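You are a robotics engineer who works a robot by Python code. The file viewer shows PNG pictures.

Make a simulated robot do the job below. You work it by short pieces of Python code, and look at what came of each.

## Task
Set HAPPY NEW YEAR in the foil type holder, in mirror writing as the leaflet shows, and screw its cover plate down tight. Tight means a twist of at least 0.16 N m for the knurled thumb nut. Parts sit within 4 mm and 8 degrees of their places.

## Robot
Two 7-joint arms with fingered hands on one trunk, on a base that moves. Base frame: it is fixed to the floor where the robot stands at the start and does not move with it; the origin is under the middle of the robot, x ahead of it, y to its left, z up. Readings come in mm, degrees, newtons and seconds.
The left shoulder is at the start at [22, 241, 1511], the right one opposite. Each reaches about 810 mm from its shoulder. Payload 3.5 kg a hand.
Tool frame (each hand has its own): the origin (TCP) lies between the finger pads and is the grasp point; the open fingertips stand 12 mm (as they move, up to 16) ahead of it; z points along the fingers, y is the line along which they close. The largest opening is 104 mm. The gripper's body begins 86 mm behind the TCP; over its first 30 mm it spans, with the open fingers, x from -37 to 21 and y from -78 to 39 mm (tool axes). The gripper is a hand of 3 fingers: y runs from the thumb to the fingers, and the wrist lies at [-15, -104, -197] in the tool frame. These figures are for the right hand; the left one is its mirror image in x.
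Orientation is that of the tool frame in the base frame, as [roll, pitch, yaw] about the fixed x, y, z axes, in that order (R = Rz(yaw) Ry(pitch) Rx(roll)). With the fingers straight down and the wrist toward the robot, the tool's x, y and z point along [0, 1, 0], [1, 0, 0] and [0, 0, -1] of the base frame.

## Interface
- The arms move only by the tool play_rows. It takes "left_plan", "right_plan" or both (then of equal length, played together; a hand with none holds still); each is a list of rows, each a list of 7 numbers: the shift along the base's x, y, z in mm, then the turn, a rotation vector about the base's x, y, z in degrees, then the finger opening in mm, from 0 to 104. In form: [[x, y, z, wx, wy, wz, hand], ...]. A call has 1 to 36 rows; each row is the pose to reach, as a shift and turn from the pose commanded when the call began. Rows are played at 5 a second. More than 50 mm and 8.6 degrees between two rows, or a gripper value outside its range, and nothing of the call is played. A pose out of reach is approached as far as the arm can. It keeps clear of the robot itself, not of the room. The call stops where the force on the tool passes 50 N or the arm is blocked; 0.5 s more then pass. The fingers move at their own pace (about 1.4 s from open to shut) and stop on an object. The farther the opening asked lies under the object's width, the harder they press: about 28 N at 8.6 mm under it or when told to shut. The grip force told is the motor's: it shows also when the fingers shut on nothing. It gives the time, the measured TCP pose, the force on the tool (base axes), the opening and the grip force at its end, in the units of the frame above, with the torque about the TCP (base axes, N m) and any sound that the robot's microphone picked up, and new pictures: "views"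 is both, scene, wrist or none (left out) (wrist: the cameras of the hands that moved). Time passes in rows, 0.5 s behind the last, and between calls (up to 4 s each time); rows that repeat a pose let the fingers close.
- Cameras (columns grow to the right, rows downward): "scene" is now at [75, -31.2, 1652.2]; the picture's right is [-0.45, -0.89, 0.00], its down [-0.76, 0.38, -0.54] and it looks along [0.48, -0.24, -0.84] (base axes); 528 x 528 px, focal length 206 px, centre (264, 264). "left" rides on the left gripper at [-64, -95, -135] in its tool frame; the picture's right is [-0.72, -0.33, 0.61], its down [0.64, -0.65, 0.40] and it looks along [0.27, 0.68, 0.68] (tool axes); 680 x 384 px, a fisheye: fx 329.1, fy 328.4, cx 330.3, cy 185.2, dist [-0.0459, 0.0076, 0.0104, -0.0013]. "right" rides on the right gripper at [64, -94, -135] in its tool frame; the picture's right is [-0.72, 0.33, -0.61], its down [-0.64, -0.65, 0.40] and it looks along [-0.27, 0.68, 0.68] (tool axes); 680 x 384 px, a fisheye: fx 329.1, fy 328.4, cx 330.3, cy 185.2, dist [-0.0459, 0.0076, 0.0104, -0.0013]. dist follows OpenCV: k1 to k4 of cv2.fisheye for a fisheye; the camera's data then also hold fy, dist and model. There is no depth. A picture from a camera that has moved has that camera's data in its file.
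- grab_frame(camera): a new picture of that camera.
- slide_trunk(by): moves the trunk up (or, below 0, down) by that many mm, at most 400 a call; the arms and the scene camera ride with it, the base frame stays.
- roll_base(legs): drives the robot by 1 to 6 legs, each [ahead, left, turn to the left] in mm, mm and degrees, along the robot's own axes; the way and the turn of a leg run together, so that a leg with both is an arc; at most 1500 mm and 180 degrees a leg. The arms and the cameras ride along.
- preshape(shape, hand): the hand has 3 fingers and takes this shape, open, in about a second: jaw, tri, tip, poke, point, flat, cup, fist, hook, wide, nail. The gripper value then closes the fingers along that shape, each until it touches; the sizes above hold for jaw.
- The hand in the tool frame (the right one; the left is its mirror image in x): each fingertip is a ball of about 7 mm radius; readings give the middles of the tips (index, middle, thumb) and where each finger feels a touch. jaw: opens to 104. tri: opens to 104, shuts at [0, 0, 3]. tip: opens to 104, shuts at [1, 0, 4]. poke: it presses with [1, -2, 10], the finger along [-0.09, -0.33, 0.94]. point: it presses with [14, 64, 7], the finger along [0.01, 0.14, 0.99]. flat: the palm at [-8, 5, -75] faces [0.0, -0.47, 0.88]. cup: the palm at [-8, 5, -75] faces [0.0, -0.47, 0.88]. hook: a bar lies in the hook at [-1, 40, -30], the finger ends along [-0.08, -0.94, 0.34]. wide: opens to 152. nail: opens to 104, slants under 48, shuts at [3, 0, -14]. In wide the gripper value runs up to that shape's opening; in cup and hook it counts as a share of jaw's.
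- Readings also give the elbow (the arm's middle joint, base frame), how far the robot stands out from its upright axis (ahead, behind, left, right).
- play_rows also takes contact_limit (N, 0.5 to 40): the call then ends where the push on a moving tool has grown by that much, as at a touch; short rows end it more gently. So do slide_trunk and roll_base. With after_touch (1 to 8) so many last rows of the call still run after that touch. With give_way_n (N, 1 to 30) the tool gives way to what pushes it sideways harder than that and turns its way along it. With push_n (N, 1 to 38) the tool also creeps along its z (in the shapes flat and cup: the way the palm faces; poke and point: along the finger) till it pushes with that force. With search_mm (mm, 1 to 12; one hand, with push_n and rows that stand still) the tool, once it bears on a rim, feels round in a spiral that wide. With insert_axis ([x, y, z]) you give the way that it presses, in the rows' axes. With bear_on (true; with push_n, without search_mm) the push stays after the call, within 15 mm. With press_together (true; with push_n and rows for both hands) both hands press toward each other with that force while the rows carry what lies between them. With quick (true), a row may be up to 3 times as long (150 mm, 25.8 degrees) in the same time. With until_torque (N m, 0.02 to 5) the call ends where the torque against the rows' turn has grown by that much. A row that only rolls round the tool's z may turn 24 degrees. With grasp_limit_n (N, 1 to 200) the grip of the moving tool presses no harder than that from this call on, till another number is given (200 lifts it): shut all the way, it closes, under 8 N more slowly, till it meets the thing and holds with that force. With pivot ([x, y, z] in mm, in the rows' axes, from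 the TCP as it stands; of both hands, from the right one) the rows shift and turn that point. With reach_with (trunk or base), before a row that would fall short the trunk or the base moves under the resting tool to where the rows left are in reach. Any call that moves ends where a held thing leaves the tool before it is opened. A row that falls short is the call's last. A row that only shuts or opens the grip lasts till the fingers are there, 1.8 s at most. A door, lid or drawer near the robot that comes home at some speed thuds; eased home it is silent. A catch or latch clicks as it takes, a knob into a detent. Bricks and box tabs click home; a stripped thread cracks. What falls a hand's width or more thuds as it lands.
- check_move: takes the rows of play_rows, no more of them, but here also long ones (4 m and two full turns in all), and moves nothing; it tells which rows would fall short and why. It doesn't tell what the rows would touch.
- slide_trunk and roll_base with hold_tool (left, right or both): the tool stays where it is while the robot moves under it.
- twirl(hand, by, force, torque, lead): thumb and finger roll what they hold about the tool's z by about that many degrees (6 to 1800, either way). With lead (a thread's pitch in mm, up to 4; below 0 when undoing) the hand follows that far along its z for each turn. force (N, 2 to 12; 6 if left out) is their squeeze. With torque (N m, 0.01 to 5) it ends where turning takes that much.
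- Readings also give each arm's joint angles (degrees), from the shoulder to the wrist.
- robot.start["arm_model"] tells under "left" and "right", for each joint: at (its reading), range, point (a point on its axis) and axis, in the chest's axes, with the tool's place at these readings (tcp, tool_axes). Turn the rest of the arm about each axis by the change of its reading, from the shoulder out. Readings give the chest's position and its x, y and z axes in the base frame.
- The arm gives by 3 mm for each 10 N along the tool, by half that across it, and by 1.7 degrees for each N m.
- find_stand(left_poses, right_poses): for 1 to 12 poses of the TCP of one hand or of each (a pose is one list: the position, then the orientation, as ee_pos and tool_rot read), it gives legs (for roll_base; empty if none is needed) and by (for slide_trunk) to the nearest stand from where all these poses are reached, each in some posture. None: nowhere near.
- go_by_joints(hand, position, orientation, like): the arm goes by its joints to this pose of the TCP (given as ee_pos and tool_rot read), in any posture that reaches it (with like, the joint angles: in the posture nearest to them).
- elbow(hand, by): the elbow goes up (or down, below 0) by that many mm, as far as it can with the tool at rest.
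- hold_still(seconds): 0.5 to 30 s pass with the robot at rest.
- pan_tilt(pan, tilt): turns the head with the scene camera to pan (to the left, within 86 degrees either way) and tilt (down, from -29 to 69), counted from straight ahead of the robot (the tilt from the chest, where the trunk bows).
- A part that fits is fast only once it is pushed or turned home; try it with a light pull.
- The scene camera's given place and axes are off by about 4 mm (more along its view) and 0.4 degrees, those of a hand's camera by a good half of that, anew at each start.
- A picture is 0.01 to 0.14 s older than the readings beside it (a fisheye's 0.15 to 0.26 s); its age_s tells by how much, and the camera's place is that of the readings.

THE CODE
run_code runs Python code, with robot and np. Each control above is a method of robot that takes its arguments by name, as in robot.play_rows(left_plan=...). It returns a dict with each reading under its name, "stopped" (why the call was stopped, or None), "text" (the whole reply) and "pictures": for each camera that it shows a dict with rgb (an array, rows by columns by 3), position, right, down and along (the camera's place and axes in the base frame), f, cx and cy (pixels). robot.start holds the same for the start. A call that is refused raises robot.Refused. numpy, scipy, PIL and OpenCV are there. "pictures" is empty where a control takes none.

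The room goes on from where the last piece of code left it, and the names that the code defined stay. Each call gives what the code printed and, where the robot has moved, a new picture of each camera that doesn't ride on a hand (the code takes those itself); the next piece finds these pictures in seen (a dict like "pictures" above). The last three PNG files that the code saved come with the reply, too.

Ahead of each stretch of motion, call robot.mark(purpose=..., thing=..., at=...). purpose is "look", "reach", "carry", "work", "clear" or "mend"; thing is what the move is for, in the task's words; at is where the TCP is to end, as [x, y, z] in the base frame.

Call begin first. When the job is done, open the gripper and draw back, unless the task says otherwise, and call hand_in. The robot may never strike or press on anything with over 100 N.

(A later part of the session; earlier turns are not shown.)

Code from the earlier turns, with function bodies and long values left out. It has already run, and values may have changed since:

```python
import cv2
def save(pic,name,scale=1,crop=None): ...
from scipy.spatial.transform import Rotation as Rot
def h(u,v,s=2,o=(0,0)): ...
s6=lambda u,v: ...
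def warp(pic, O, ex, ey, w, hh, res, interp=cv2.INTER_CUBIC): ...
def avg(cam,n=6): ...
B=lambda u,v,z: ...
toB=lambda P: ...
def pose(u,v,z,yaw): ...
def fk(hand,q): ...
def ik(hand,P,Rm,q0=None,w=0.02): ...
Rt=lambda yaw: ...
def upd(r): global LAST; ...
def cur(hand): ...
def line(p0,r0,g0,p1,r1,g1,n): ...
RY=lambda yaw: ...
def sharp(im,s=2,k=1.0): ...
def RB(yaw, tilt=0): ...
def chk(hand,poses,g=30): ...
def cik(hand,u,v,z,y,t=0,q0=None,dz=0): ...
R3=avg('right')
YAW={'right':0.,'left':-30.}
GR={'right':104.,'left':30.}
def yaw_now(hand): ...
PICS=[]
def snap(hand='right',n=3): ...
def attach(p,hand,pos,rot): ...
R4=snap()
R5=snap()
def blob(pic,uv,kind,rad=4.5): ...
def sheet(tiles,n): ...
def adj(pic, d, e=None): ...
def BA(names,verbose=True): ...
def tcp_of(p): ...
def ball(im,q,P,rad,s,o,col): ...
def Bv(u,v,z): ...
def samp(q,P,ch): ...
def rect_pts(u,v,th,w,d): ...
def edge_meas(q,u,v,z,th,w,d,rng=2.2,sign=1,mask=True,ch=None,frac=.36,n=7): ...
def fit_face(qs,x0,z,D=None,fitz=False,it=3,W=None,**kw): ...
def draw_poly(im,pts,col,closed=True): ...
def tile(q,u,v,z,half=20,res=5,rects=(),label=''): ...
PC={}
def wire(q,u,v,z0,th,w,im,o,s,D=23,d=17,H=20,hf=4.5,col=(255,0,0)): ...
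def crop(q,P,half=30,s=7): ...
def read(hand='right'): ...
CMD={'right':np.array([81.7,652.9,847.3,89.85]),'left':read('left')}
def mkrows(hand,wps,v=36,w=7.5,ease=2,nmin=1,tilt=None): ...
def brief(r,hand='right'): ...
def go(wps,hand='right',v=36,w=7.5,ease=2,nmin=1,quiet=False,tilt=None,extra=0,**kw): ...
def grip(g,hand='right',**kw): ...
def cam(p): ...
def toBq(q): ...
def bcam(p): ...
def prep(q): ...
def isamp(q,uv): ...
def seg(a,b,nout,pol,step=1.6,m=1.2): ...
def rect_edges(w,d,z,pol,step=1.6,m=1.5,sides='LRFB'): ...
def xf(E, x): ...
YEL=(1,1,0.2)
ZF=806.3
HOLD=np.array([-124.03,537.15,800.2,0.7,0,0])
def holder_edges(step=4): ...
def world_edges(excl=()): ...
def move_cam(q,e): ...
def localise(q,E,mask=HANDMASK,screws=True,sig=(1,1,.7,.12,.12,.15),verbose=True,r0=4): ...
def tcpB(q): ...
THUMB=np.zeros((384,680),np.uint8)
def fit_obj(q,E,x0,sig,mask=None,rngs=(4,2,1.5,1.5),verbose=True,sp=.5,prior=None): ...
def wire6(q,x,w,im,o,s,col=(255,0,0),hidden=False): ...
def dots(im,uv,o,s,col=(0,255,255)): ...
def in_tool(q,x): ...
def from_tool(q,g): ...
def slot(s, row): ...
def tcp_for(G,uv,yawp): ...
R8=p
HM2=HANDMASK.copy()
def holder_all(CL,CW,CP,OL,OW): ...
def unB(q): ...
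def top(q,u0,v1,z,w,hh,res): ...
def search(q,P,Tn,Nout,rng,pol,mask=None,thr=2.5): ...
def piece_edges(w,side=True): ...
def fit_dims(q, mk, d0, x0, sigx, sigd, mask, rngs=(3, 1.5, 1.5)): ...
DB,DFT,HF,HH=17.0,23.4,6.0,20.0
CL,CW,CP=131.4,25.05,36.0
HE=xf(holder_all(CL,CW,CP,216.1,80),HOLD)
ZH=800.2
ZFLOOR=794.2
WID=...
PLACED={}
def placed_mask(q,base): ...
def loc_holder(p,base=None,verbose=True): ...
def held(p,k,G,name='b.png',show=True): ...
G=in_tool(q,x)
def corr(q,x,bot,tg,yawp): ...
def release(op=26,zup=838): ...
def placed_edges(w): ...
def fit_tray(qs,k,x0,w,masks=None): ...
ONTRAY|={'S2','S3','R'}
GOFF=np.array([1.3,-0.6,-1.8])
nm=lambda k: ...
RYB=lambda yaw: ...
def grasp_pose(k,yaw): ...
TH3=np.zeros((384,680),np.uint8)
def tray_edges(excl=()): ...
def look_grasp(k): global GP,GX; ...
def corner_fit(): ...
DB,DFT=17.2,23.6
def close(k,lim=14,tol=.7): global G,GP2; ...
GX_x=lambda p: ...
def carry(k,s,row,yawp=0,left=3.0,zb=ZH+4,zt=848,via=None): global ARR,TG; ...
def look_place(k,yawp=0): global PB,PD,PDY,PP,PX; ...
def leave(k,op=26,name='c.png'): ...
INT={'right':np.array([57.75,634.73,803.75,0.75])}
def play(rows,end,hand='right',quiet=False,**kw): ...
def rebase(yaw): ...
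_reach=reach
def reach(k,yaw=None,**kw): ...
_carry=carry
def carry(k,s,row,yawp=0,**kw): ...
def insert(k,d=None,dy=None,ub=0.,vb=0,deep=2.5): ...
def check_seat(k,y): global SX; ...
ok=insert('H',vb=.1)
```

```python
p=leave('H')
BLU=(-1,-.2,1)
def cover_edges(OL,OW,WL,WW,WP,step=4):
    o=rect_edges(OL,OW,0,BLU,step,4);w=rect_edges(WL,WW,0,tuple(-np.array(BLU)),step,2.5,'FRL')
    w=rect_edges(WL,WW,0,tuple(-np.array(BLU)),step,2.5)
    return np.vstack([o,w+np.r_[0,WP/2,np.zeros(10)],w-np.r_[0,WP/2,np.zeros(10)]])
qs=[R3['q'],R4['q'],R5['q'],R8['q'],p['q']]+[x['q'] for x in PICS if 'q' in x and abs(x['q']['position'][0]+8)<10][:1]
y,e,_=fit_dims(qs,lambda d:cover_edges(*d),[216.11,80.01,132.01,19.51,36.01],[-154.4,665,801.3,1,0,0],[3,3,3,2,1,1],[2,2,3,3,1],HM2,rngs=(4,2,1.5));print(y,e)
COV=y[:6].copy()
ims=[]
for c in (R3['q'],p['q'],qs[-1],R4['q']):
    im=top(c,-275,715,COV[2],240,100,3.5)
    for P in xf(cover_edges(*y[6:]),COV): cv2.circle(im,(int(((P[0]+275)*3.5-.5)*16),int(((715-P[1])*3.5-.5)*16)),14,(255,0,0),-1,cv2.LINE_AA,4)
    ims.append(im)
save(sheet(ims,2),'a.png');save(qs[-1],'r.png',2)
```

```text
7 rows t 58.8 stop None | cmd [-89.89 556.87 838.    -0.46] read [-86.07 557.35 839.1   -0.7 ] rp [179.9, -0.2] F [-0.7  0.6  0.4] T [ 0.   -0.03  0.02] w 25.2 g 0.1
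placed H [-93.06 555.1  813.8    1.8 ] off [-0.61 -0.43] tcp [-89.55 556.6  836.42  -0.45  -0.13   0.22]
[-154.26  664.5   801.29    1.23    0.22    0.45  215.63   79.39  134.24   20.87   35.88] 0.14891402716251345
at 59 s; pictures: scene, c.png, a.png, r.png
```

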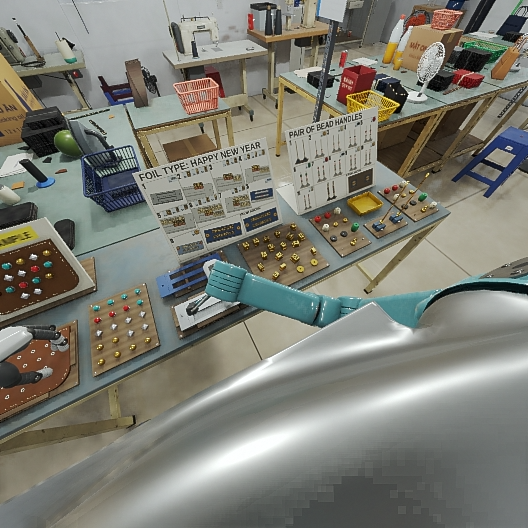

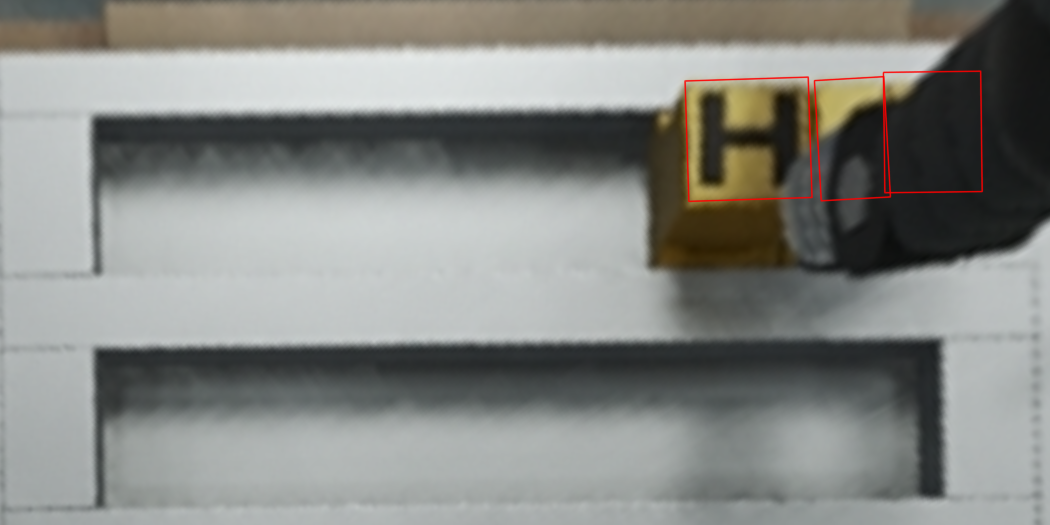

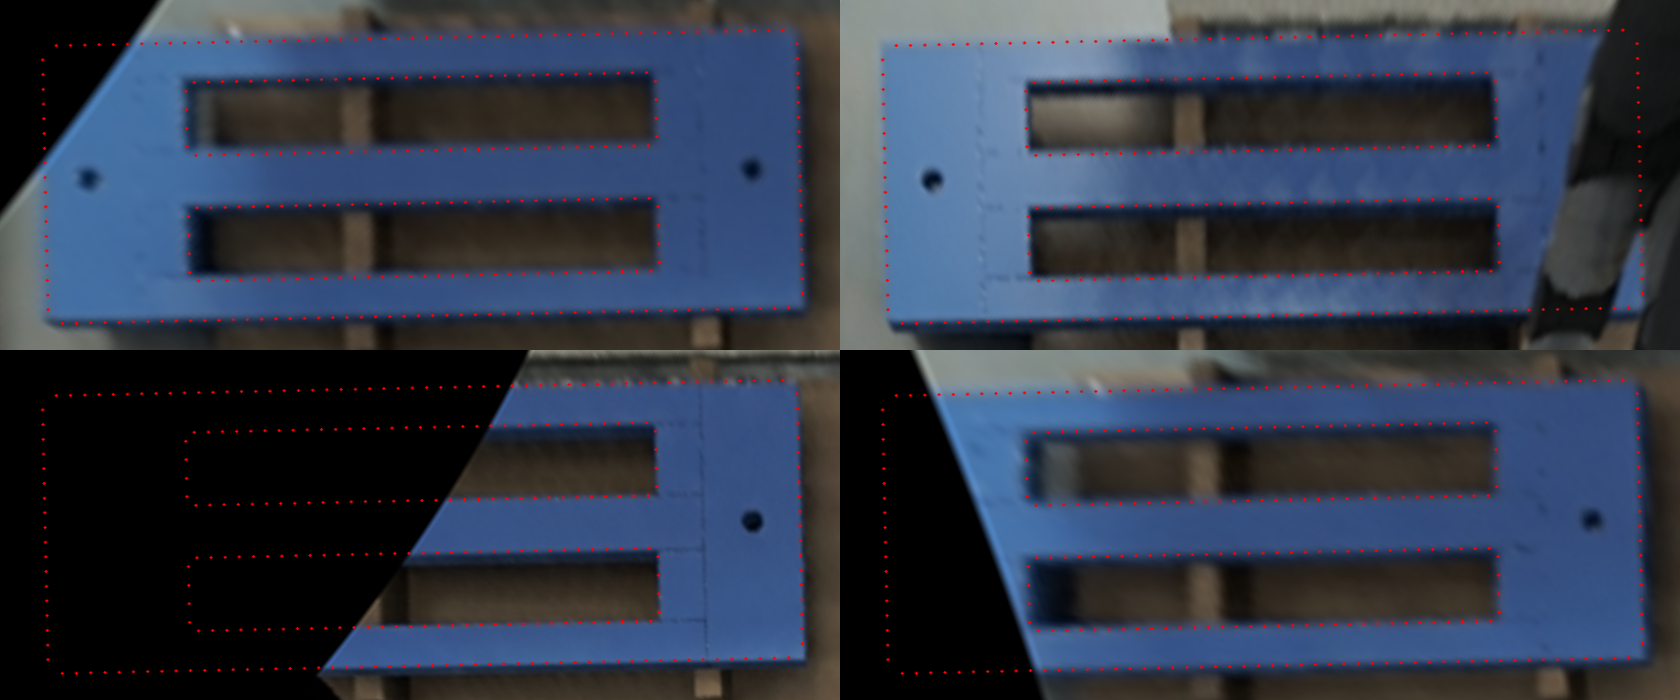

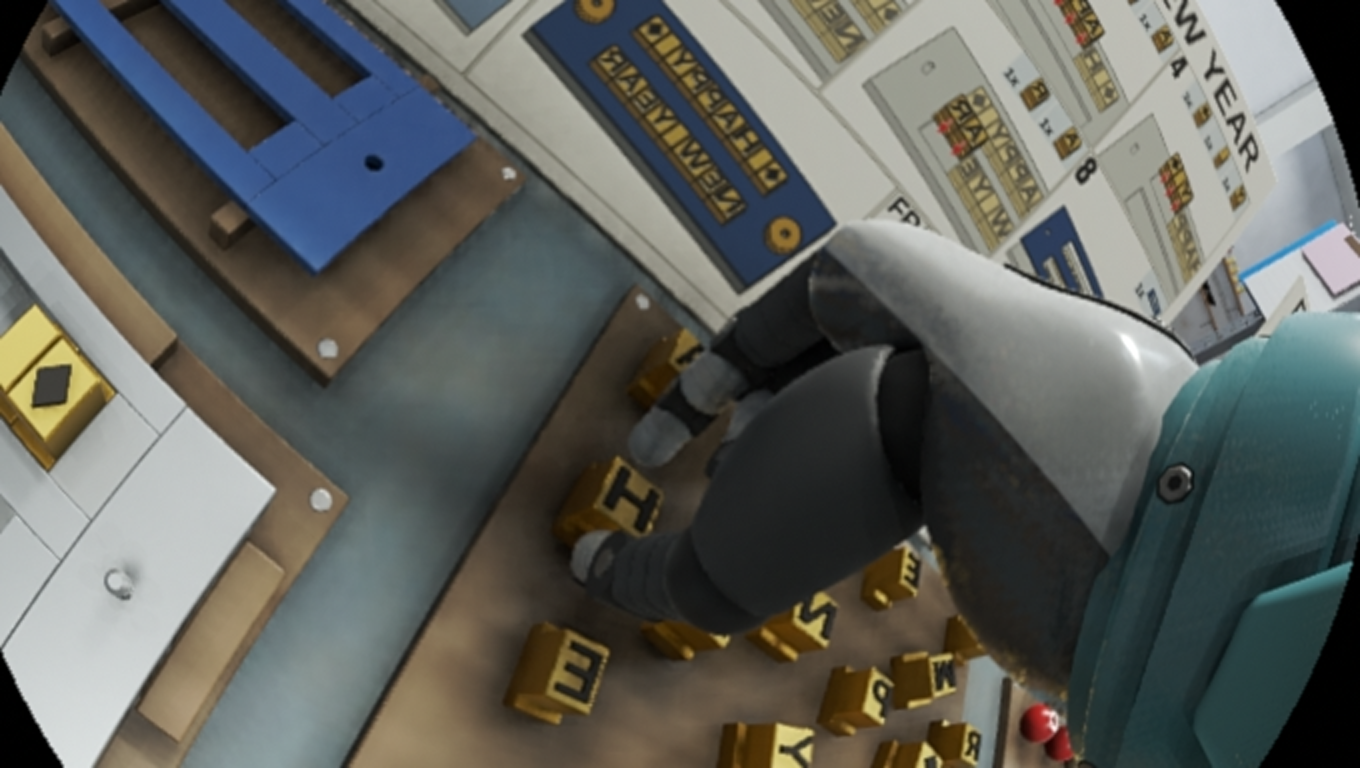

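```python
CVD=[215.8,79.6,134.1,20.7,36.0];COVER_ON_STAND=True
def map_edges(k):
    E=[tray_edges((k,)),HE]
    if COVER_ON_STAND: E.append(xf(cover_edges(*CVD),COV))
    return np.vstack(E)
def loc_tray(p,k,verbose=True):
    q=bcam(p);q=localise(q,map_edges(k),placed_mask(q,HM2),sig=(1.5,1.5,1,.2,.2,.3),r0=5,verbose=verbose);p['q']=q;return q
def look_grasp(k):
    p=snap();q=loc_tray(p,k);t=tcpB(q)[0]
    x0=PC[k];th=x0[2]+180*np.round((t[3]-x0[2])/180)
    x,uv=fit_obj(q,piece_edges(WID[k]),[x0[0],x0[1],ZF,th,0,0],[2,2,.01,5,.01,.01],TH3,rngs=(5,3,1.5,1.5))
    g=in_tool(q,x);dy=(x[3]-t[3]+180)%360-180;print('true tcp',t,'piece in tool',g[0],'dyaw %.1f'%dy,'map',x0[:3])
    im,o=crop(q,x[:3]-[0,0,8],45,6);im0=im.copy();wire6(q,x,WID[k],im,o,6);dots(im,uv,o,6);save(np.hstack([im,im0]),'a.png')
    global GX,GP;GX=x;GP=p;t[3]+=360*np.round((CMD['right'][3]-t[3])/360);CMD['right']=t[:4].copy();return p
def close(k,lim=14,tol=.7):
    global G,GP2
    c=CMD['right'];dy=(GX[3]-c[3]+180)%360-180
    if abs(dy)<2.5: dy=0
    g=GX[:3]-RYB(c[3]+dy).apply(GOFF);d=g-c[:3]
    if abs(d[2])<.7: d[2]=0
    if np.linalg.norm(d)<tol: d=d*0
    row=[*map(float,B(*d)),0,0,float(dy)]
    rows=([row+[GR['right']-4]] if np.linalg.norm(d)>1.5 or dy else [])+[row+[0.]]*2
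    if len(rows)==2 and not d.any(): rows=rows[:1]
    r=play(rows,[*(c[:3]+d),c[3]+dy,0],grasp_limit_n=lim)
    if r['right_grasp_force']<lim-4: r=grip(0)
    p=snap();q=loc_tray(p,k,False);t=tcpB(q)[0]
    x0=np.r_[(t[:3]+RYB(t[3]).apply([1.4,-.3,0]))[:2],ZF,t[3],0,0]
    x,uv=fit_obj(q,piece_edges(WID[k]),x0,[2,2,.01,5,1,1.5],THUMB,verbose=False);G=in_tool(q,x);GP2=p
    print('held',G[0],'yaw in tool %.1f'%((x[3]-t[3]+180)%360-180),'tilt',x[4:],'tcp',t,'tips',r['right_fingertips'][0],r['right_fingertips'][2])
    t[3]+=360*np.round((CMD['right'][3]-t[3])/360);CMD['right']=t[:4].copy();ONTRAY.discard(k)
    G=(G[0],RYB(0).inv()*Rot.from_euler('zx',[.4,-1.5],degrees=True))
    return r
p=reach('A1')
```

```text
last true-int [-1.81  0.06 -1.7   0.29]
11 rows t 61.3 stop None | cmd [ 55.95 691.78 804.5    0.01] read [ 56.73 692.45 803.2   -0.2 ] rp [-179.9, -0.1] F [-0.1 -0.1 -0.2] T [0.01 0.   0.01] w 26.2 g 0.1
loc e [-0.62  3.74 -0.45 -0.13  0.03  0.34] n 148 4 med px 0.12 sd [0.19 0.32 0.24 0.13 0.05 0.04]
fit [ 54.6  691.26 806.3    2.19  -0.    -0.  ] n 72 / 93 med px 0.40 sd [0.07 0.13 0.01 0.73 0.01 0.01]
true tcp [ 55.27 693.81 802.09   0.22  -0.14   0.2 ] piece in tool [ 0.7  -2.56 -4.2 ] dyaw 2.0 map [ 54.65 691.18   0.01]
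at 61 s; pictures: scene, a.png
```

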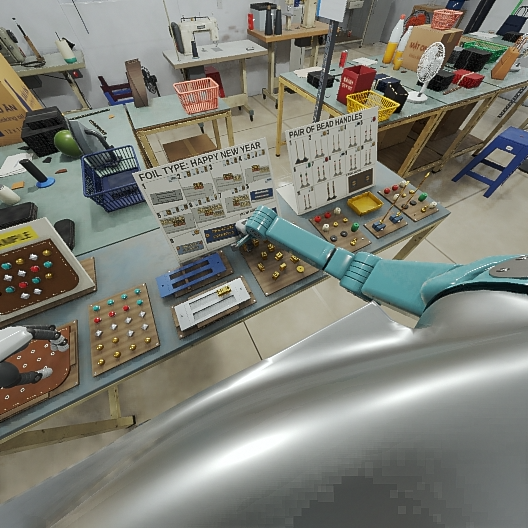

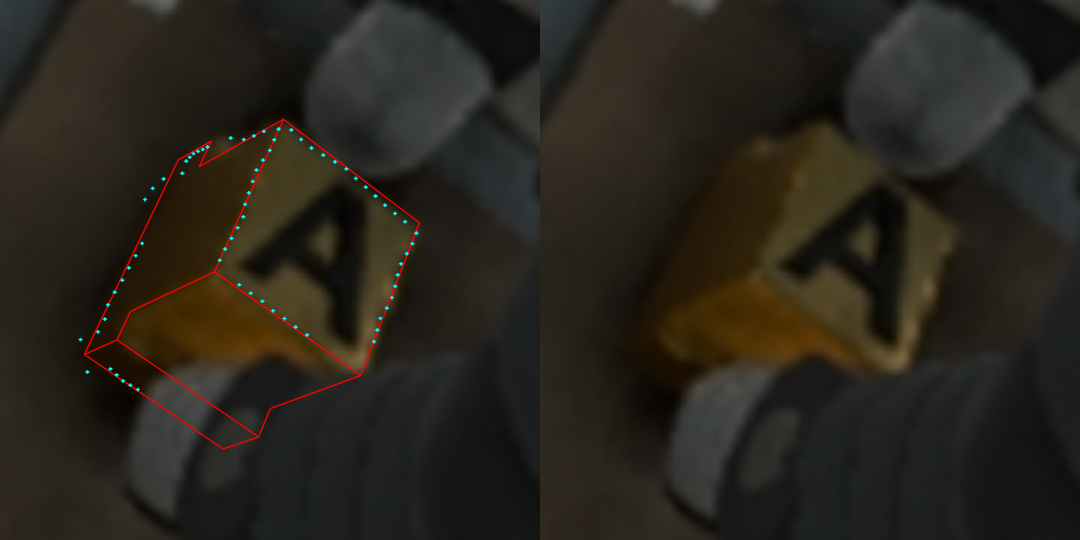

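```python
INT['right'][2]-=2.0
def play(rows,end,hand='right',quiet=False,**kw):
    c0=CMD[hand].copy();r=upd(robot.play_rows(**{hand+'_plan':rows},**kw))
    YAW[hand]=end[3];GR[hand]=end[4];CMD[hand]=np.array(end[:4],float)
    if hand in INT: INT[hand]=INT[hand]+CMD[hand]-c0
    if r['stopped'] or 'push_n' in kw:
        CMD[hand]=read(hand)
        if hand in INT: INT[hand][2]=read(hand)[2]-2.3
    if not quiet: print(len(rows),'rows',end=' ');brief(r,hand)
    return r
r=close('A1');p=carry('A1',51.5,1)
```

```text
3 rows t 63.0 stop None | cmd [ 55.9  691.86 804.5    0.22] read [ 57.97 689.83 806.3   -0.2 ] rp [-179.9, -0.1] F [-0.4 -0.3  0.6] T [-0.02 -0.03  0.01] w 14.6 g 14.3 right_touch: [[-0.4, 9.0, 4.5], -, [0.6, -9.0, 3.4]]
held [ 0.44  0.46 -2.34] yaw in tool 4.5 tilt [-3.21  1.87] tcp [ 55.27 691.53 803.95   0.23  -0.03   0.19] tips [1.3, 13.0, 3.5] [0.0, -14.9, 3.2]
   last true-int [-3.21  2.3  -0.15  0.32]
14 rows t 66.3 stop None | cmd [-112.61  554.87  821.86    0.3 ] read [-111.33  553.55  825.5    -0.2 ] rp [-179.9, -0.1] F [-0.6  0.6 -0.7] T [0.01 0.01 0.02] w 14.7 g 14.0 right_touch: [[1.0, 9.0, 4.1], -, [0.8, -8.3, 1.7]]
loc e [-0.62  2.13  0.54 -0.45  0.04  0.26] n 183 0 med px 0.12 sd [0.42 0.46 0.43 0.18 0.1  0.06]
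fit [-114.92  554.32  826.69    0.1    -4.37    0.85] n 76 / 93 med px 0.31 sd [0.11 0.15 0.18 0.54 0.54 0.41]
true tcp [-113.71  553.57  824.27    0.09   -0.51    0.12] true-cmd [-1.1  -1.29  2.41 -0.21] in tool [ 1.21  0.72 -2.43] | bottom [-115.19  552.91  808.25] corr [5.13 2.43] 0.6
at 66 s; pictures: scene, b.png
```

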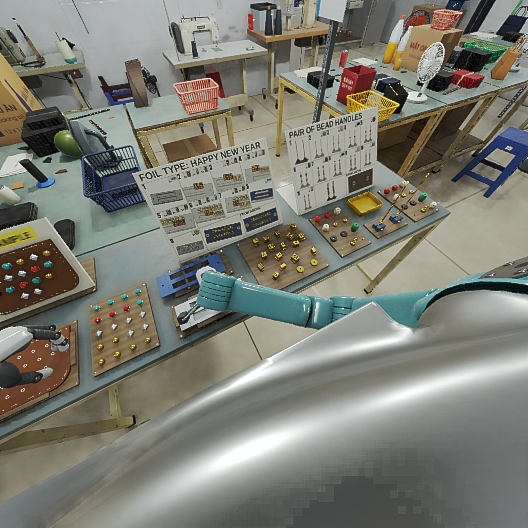

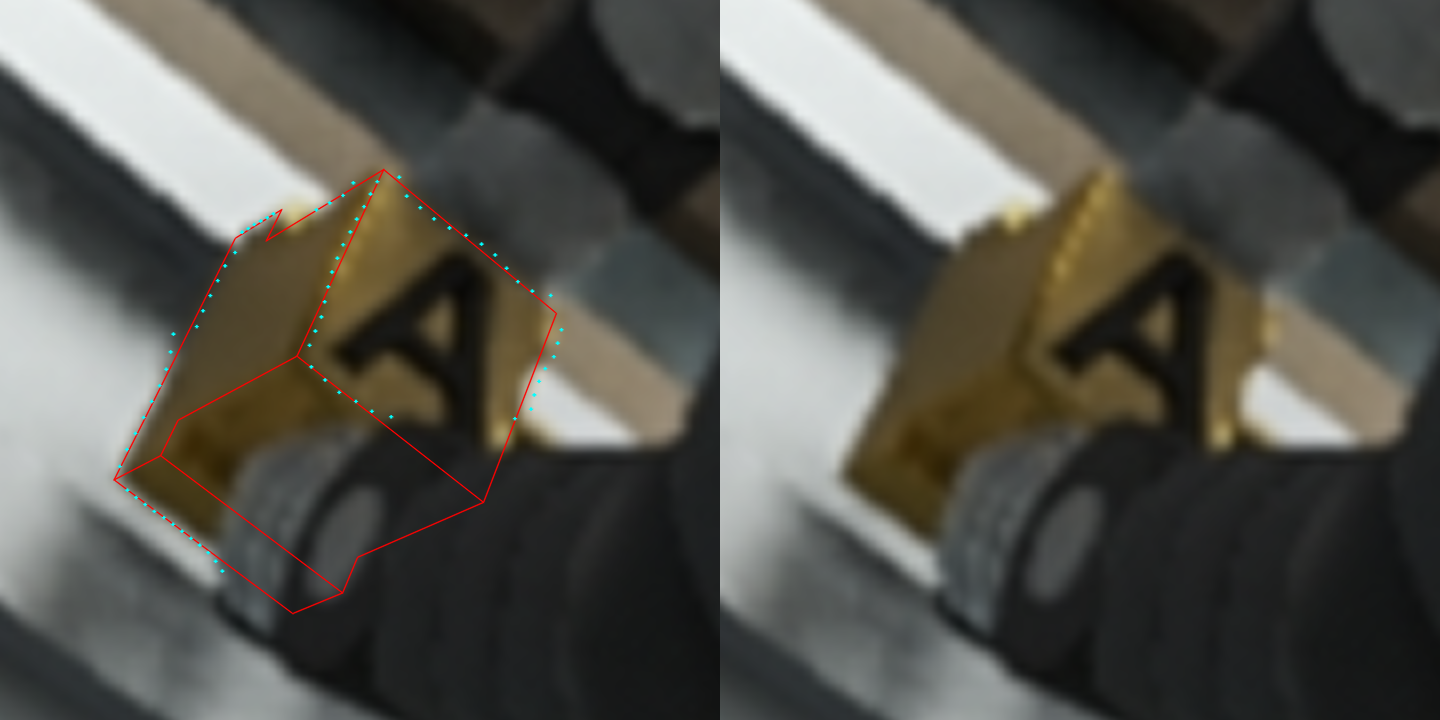

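```python
ok=insert('A1',ub=-.1);print(ok)
if ok:
    p=leave('A1');p=reach('P1')
```

```text
stop [-105.65  556.54  812.8     0.3 ] F [ 1.31 -0.52  0.9 ] [[1.6, 9.3, 3.9], None, [1.6, -10.1, 1.9]]
true tcp [-108.24  556.37  811.7     0.58   -0.43    0.1 ] face [-109.46  557.1   814.13    0.58] off target [0.34 0.39] above floor -0.1
True
7 rows t 71.4 stop None | cmd [-108.24  556.37  838.      0.58] read [-106.52  557.8   838.4     0.3 ] rp [-179.8, -0.1] F [-0.2 -0.2 -0.7] T [ 0.01 -0.03 -0.01] w 26.6 g 0.0
placed A1 [-110.45  554.86  813.8     1.81] off [-0.4  -0.46] tcp [-107.73  556.7   837.07    0.59   -0.43    0.17]
   last true-int [-2.05  0.01  0.27 -0.07]
14 rows t 74.5 stop None | cmd [178.   630.66 804.5   -2.9 ] read [180.21 629.24 805.1   -3.  ] rp [179.9, -0.2] F [ 1.  -0.3 -1. ] T [0.01 0.02 0.  ] w 28.2 g 0.1
loc e [-2.    3.45  0.11 -0.26  0.02  0.1 ] n 116 3 med px 0.27 sd [0.2  0.25 0.2  0.1  0.07 0.04]
fit [176.02 629.87 806.3   -2.01  -0.    -0.  ] n 70 / 86 med px 0.56 sd [0.09 0.1  0.01 0.83 0.01 0.01]
true tcp [177.24 630.99 804.2   -2.8   -0.17   0.21] piece in tool [ 1.17 -1.18 -2.1 ] dyaw 0.8 map [176.67 630.13  -2.9 ]
at 75 s; pictures: scene, b.png, c.png, a.png
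```

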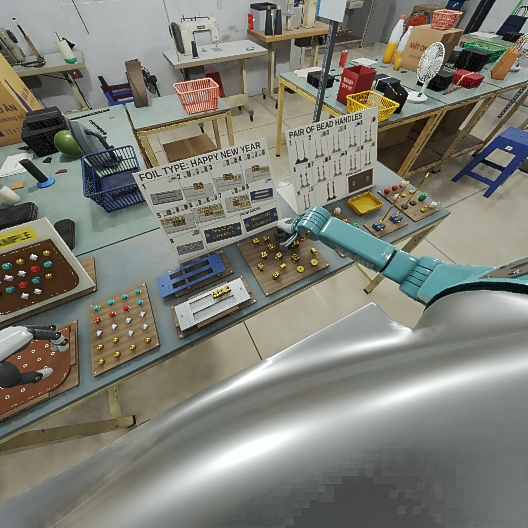

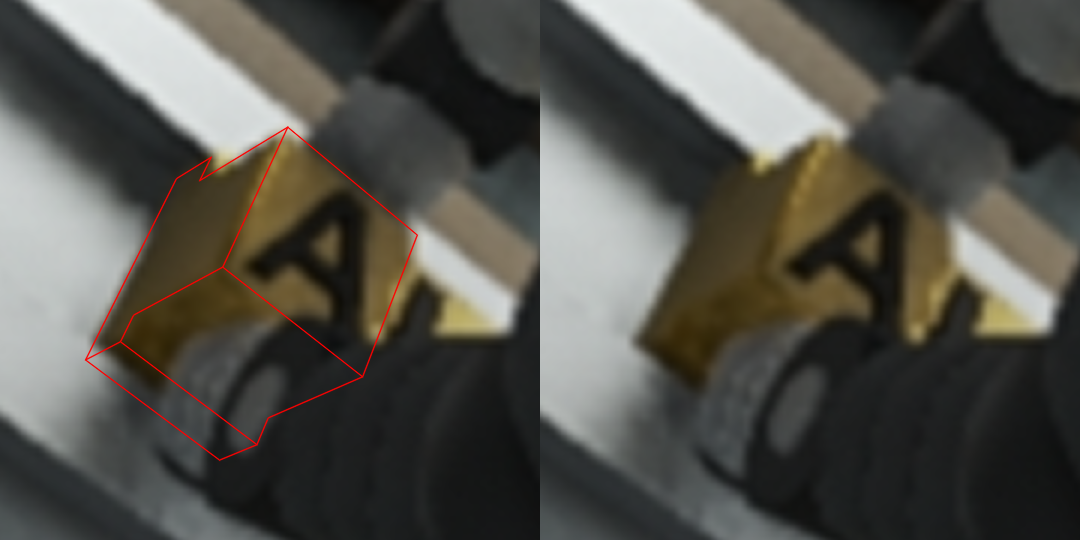

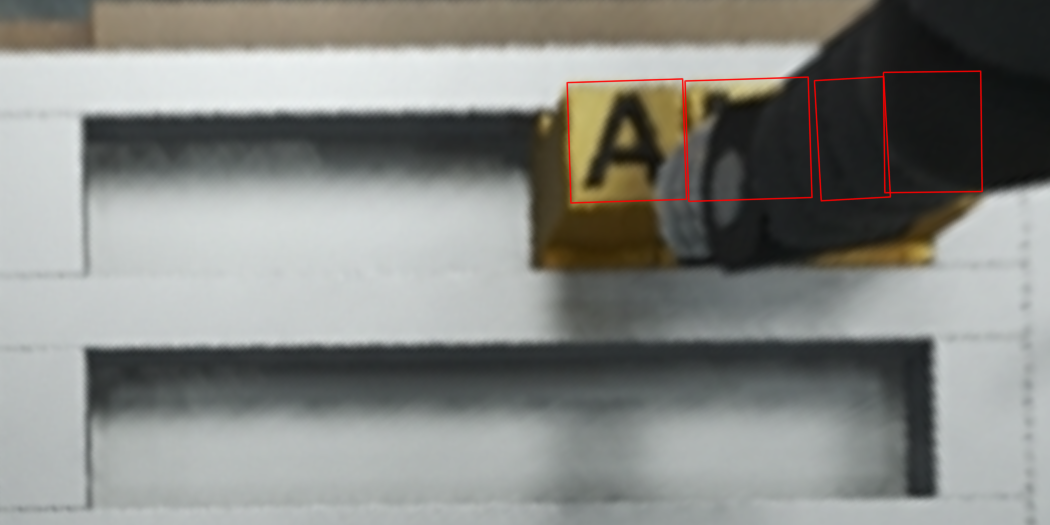

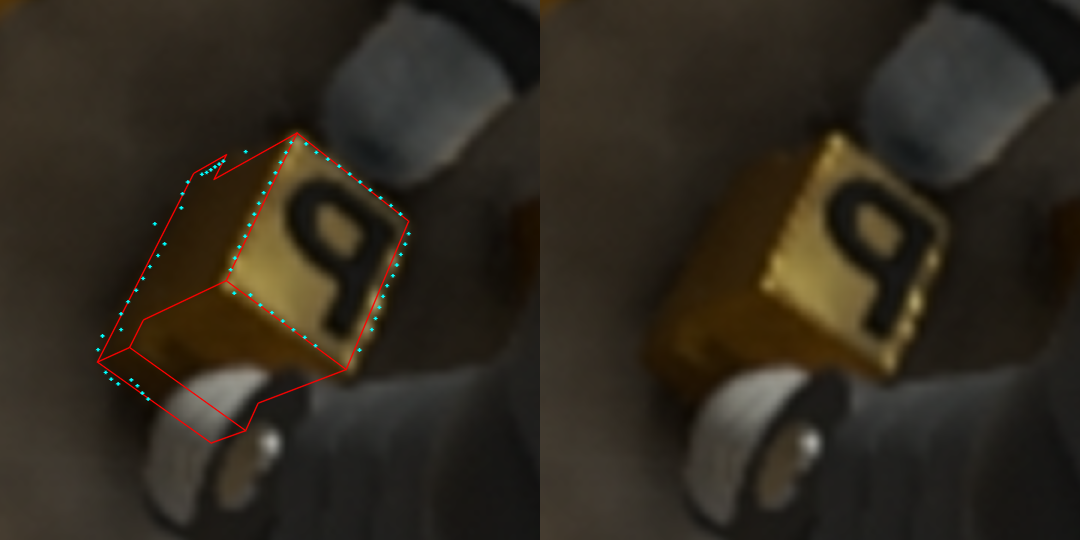

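```python
def s_of(k): x=PLACED[k];a=np.radians(HOLD[3]);return CL/2-((x[0]-HOLD[0])*np.cos(a)+(x[1]-HOLD[1])*np.sin(a))
print({k:round(s_of(k),1) for k in PLACED})
r=close('P1');p=carry('P1',67.2,1,left=2.5)
```

```text
{'D1': np.float64(8.2), 'S2': np.float64(19.7), 'H': np.float64(34.5), 'A1': np.float64(51.9)}
1 rows t 76.1 stop None | cmd [177.24 630.99 804.2   -2.8 ] read [180.11 629.2  805.3   -3.  ] rp [179.9, -0.2] F [-0.4  0.1  0.5] T [-0.01  0.01  0.03] w 16.1 g 13.8 right_touch: [[0.5, 8.7, 3.9], -, [0.4, -9.1, 2.2]]
held [ 1.85  0.53 -2.84] yaw in tool 3.0 tilt [-1.76 -0.9 ] tcp [177.31 631.41 803.46  -2.8   -0.17   0.2 ] tips [0.3, 13.6, 2.4] [-0.7, -14.4, 1.5]
   last true-int [-2.59  1.42 -0.24  0.2 ]
17 rows t 80.0 stop None | cmd [-126.39  554.61  821.36    0.3 ] read [-124.19  555.09  821.7     0.1 ] rp [179.8, 0.1] F [-0.7  0.4 -1.4] T [ 0.03  0.01 -0.02] w 16.1 g 14.6 right_touch: [[-0.2, 9.6, 3.9], -, [0.1, -9.1, 1.4]]
loc e [-0.7   1.27  0.83 -0.23 -0.04  0.19] n 178 0 med px 0.16 sd [0.37 0.41 0.4  0.16 0.1  0.06]
fit [-127.56  554.38  823.87    2.57   -3.04    0.31] n 65 / 86 med px 0.24 sd [0.11 0.14 0.15 0.53 0.57 0.42]
true tcp [-125.85  553.88  821.      0.4    -0.13   -0.09] true-cmd [ 0.55 -0.74 -0.36  0.1 ] in tool [ 1.71  0.51 -2.87] | bottom [-127.62  553.4   805.4 ] corr [1.88 1.68] -1.87
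at 80 s; pictures: scene, b.png
```

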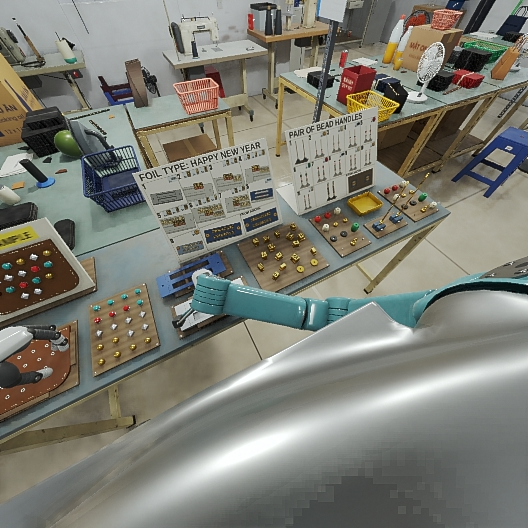

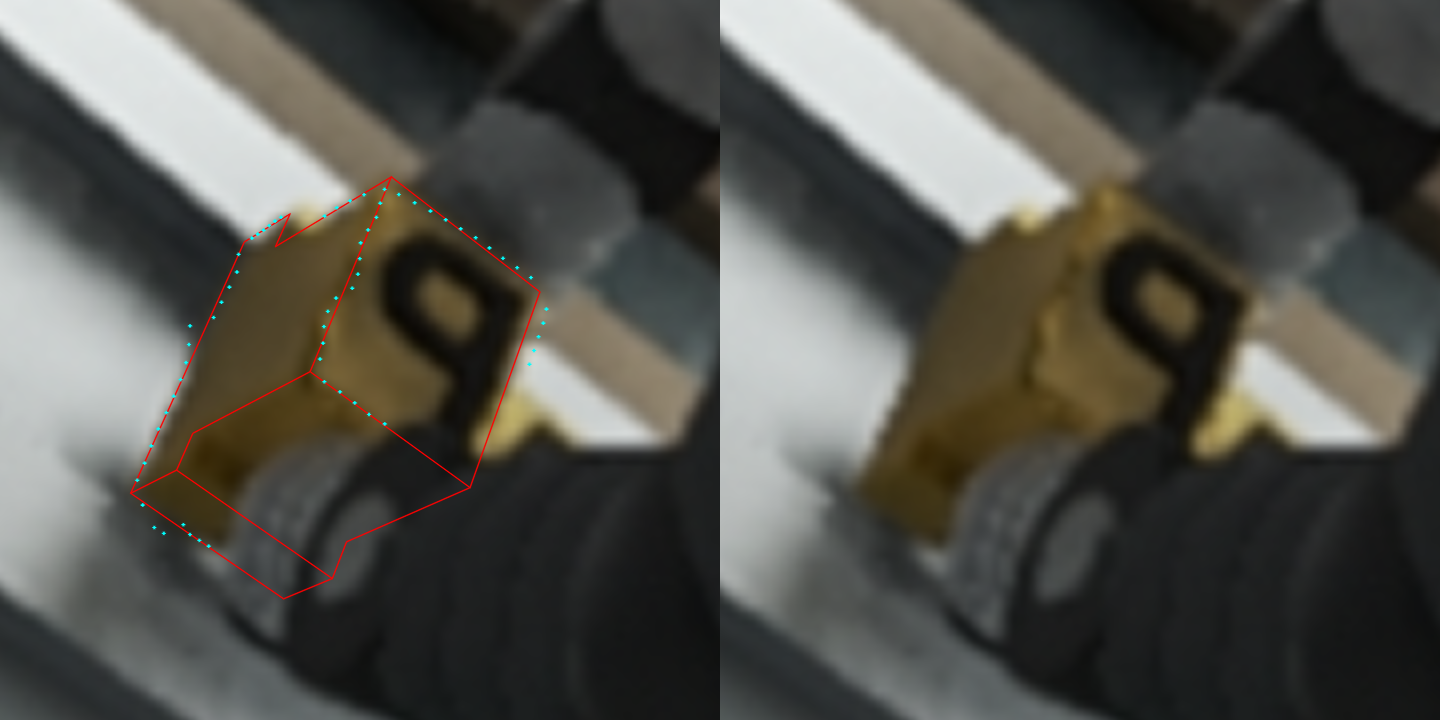

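```python
ok=insert('P1',ub=.1,vb=.1);print(ok)
if ok:
    p=leave('P1');PC['P2'][:2]+=np.array([-.9,-.4])*.7;p=reach('P2',op=24.5)
```

```text
stop [-123.76  556.36  812.4    -1.1 ] F [0.92 0.4  0.8 ] [[0.9, 9.0, 4.1], None, [-0.2, -8.4, 3.0]]
true tcp [-124.94  555.89  811.45   -0.87   -0.09   -0.09] face [-126.65  556.44  814.31    1.3 ] off target [-0.98  0.34] above floor 0.1
True
7 rows t 85.2 stop None | cmd [-124.94  555.89  838.     -0.87] read [-121.83  555.67  838.5    -1.1 ] rp [179.7, 0.0] F [ 0.2  0.4 -0.6] T [ 0.03  0.03 -0.04] w 29.2 g 0.1
placed P1 [-127.32  555.1   813.8     2.63] off [-1.57 -0.03] tcp [-124.82  555.24  838.04   -0.83   -0.04   -0.12]
   last true-int [-2.31 -0.55  1.38  0.34]
21 rows t 89.7 stop None | cmd [ 90.83 533.43 804.5  114.89] read [ 90.52 533.34 805.8  114.7 ] rp [179.7, 0.1] F [0.  0.2 0.8] T [ 0.03 -0.01  0.  ] w 25.1 g 0.1
loc e [ 1.16  0.37 -0.38  0.08  0.31  0.19] n 18 3 med px 0.28 sd [0.35 0.39 0.44 0.09 0.12 0.07]
fit [ 92.12 532.88 806.3  115.73   0.     0.  ] n 71 / 86 med px 0.50 sd [0.1  0.07 0.01 0.63 0.01 0.01]
true tcp [ 91.51 532.5  804.27 114.82   0.15   0.61] piece in tool [-0.1  -0.69 -2.03] dyaw 0.9 map [ 91.92 532.5  114.89]
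at 90 s; pictures: scene, b.png, c.png, a.png
```

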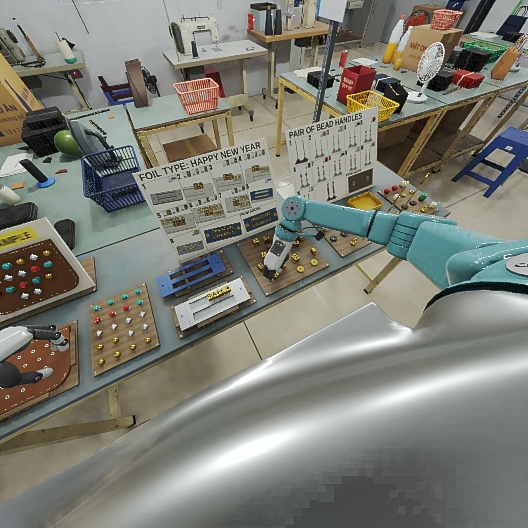

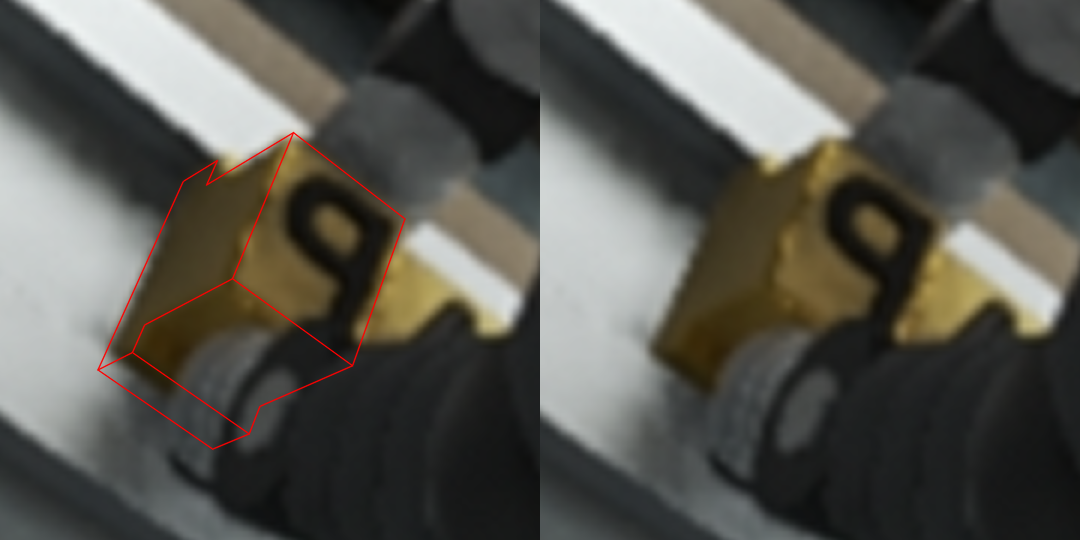

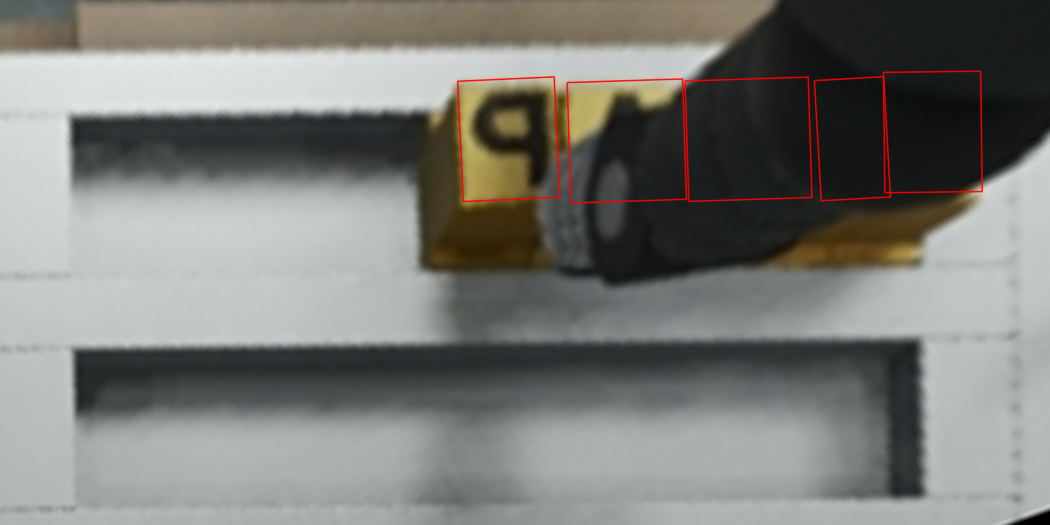

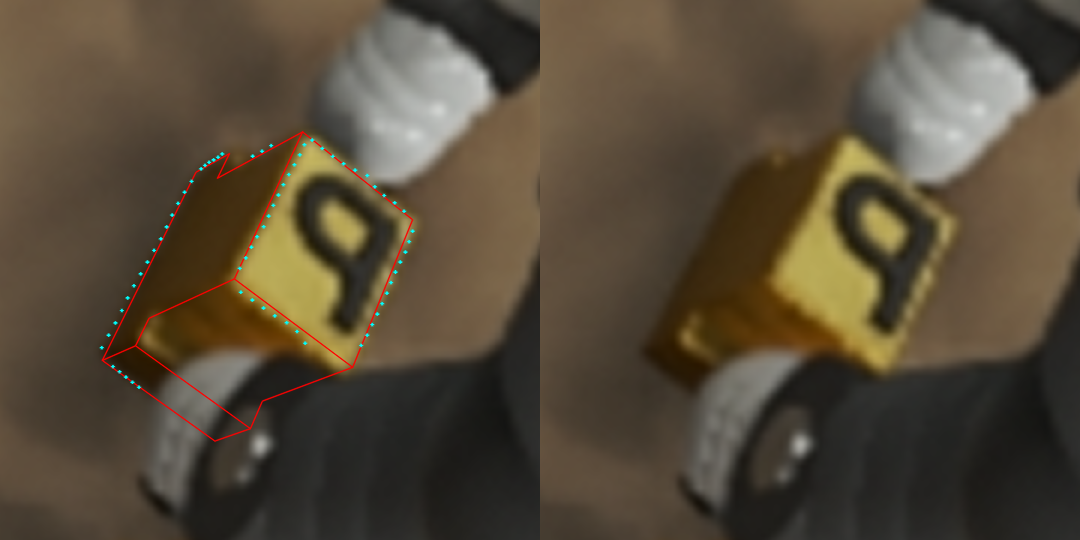

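```python
WID['P1']=WID['P2']=14.0
def insert(k,d=None,dy=None,ub=0.,vb=0,deep=2.5,pre=.8):
    d=PD if d is None else d;c=CMD['right']
    if dy is None: dy=float(np.clip(.7*PDY+.3*((HOLD[3]-.5-c[3]+90)%180-90),-6,6))
    zb=PX[2]-HH;z=lambda b:c[2]+b-zb;u=c[0]+d[0]+ub;v=c[1]+d[1]+vb;y=c[3]+dy
    w=[(u-pre,v,z(min(zb-.3,ZH+2.4)),y,0,2.5),(u-pre+.2,v,z(ZH-2),y,0,1.5),(u,v,z(ZFLOOR+1),y,0,1.5),(u,v,z(ZFLOOR-deep),y,0,1.6)]
    r=go(w,ease=0,contact_limit=2.5,quiet=True);print('stop' if r['stopped'] else 'no stop',read(),'F',toB(np.array(r['right_contact_force'])),r.get('right_touch'))
    return check_seat(k,y)
r=close('P2');p=carry('P2',81.7,1,left=4.5)
```

```text
2 rows t 90.6 stop None | cmd [ 91.03 533.8  804.27 114.82] read [ 89.52 534.65 805.5  114.6 ] rp [179.7, 0.1] F [-0.5 -0.9  0. ] T [-0.02  0.   -0.04] w 12.9 g 7.6 right_touch: [[0.7, 7.9, 4.5], -, [0.3, -10.4, 3.9]]
1 rows t 91.4 stop None | cmd [ 91.03 533.8  804.27 114.82] read [ 89.54 534.88 805.6  114.6 ] rp [179.7, 0.1] F [-0.7  0.   0.2] T [-0.01  0.01  0.01] w 10.8 g 13.7 right_touch: [[1.2, 8.3, 6.1], -, [-0.1, -10.5, 3.1]]
held [ 0.86 -1.39 -2.96] yaw in tool 1.9 tilt [-0.19  1.74] tcp [ 91.16 534.67 803.36 114.86   0.31   0.54] tips [2.3, 12.6, 4.2] [0.7, -16.3, 3.3]
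   last true-int [ 0.76 -0.64 -0.34  0.07]
23 rows t 96.3 stop None | cmd [-143.89  556.35  821.24    0.3 ] read [-142.8   555.57  823.2     0.4 ] rp [-180.0, -0.4] F [ 0.3  0.3 -1. ] T [0.03 0.01 0.  ] w 9.4 g 14.1 right_touch: [[0.4, 8.3, 5.1], -, [1.1, -10.3, 2.9]]
loc e [-2.35  0.55  2.78 -0.19 -0.08  0.19] n 162 0 med px 0.15 sd [0.35 0.45 0.46 0.18 0.09 0.06]
fit [-146.6   554.89  826.73   -0.64   -3.81    2.28] n 65 / 86 med px 0.22 sd [0.1  0.15 0.16 0.52 0.56 0.36]
true tcp [-145.32  555.27  823.73    0.62   -0.12    0.33] true-cmd [-1.43 -1.07  2.48  0.32] in tool [ 1.3  -0.38 -3.  ] | bottom [-147.35  553.67  808.29] corr [7.06 1.33] 1.34
at 96 s; pictures: scene, b.png
```

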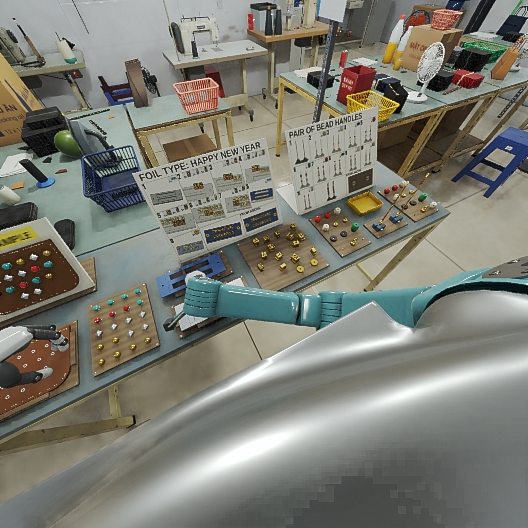

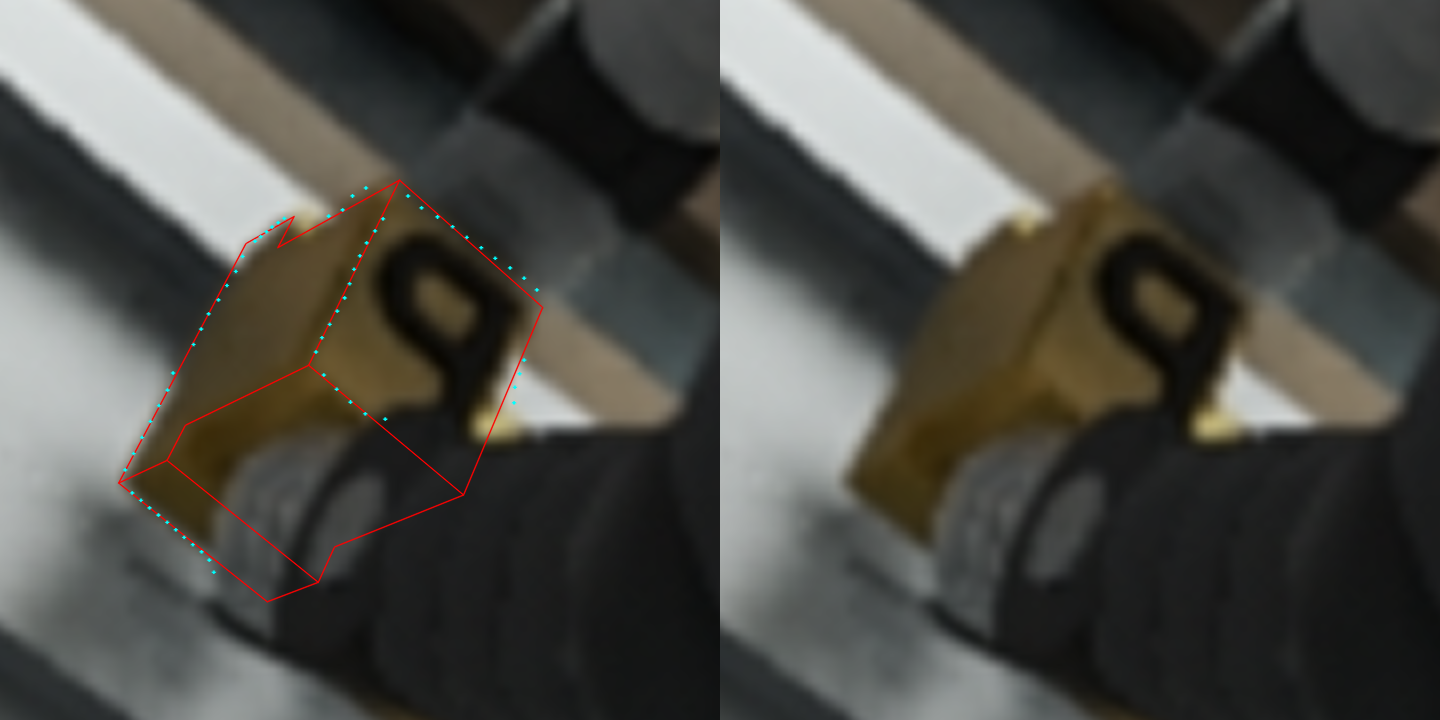

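```python
ok=insert('P2',ub=0,vb=0,pre=2.0);print(ok)
```

```text
stop [-136.48  557.09  812.1     0.9 ] F [-0.82 -1.88  1.  ] [[0.9, 8.0, 4.4], None, [0.6, -11.1, 2.7]]
true tcp [-138.39  557.12  812.49    1.14   -0.32   -0.16] face [-139.69  556.73  815.48   -0.16] off target [-0.03  0.49] above floor 1.3
True
at 99 s; pictures: scene, b.png
```

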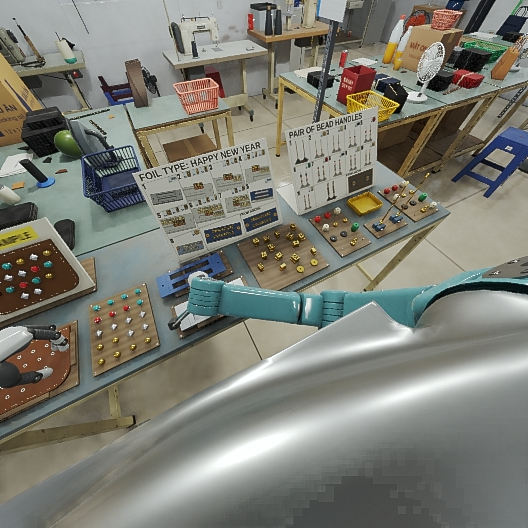

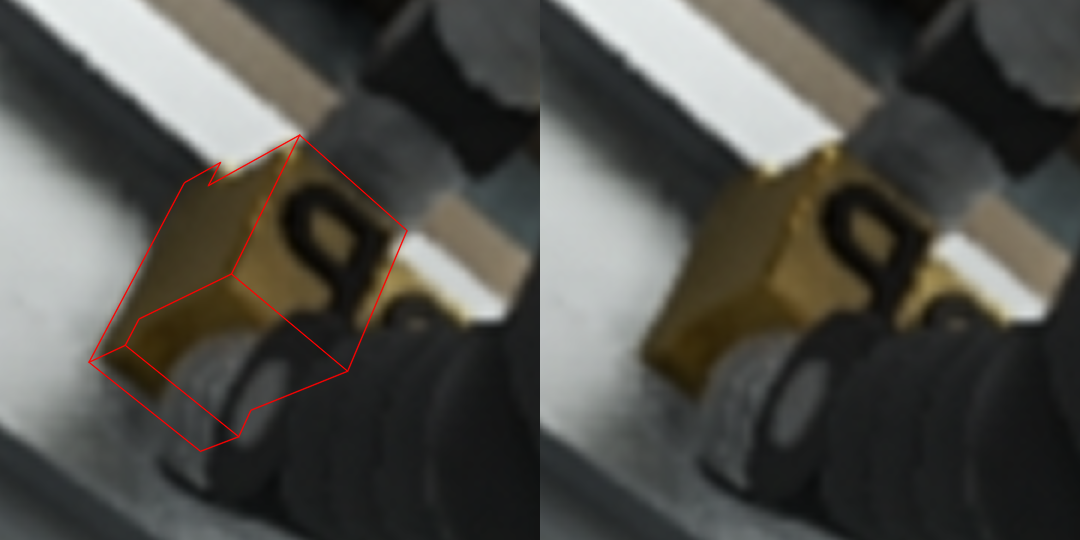

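```python
p=leave('P2');print({k:round(s_of(k),1) for k in PLACED})
rebase(-76);g=grasp_pose('Y2',-76)
print(robot.check_move(right_plan=mkrows('right',[(g[0],g[1],838,-76,27),(g[0],g[1],822,-76,27,14),(g[0],g[1],g[2],-76,27,9)]))['text'])
```

```text
7 rows t 101.4 stop None | cmd [-138.39  557.12  838.      1.14] read [-135.99  556.21  838.1     0.9 ] rp [-179.8, 0.1] F [-0.2 -0.3 -0.1] T [-0.02  0.02  0.  ] w 26.9 g 0.2
placed P2 [-140.38  554.46  813.8     2.16] off [-0.14 -0.49] tcp [-136.5   556.95  837.74    1.15   -0.26   -0.15]
{'D1': np.float64(8.2), 'S2': np.float64(19.7), 'H': np.float64(34.5), 'A1': np.float64(51.9), 'P1': np.float64(68.8), 'P2': np.float64(81.8)}
   last true-int [-1.57 -0.13  2.43  0.14]
every row is in reach
right fingertips at the last pose, as now bent (base frame): [[486.0, -384.0, 803.0], [482.0, -359.0, 854.0], [493.0, -344.0, 804.0]]
at 101 s; pictures: scene, c.png
```

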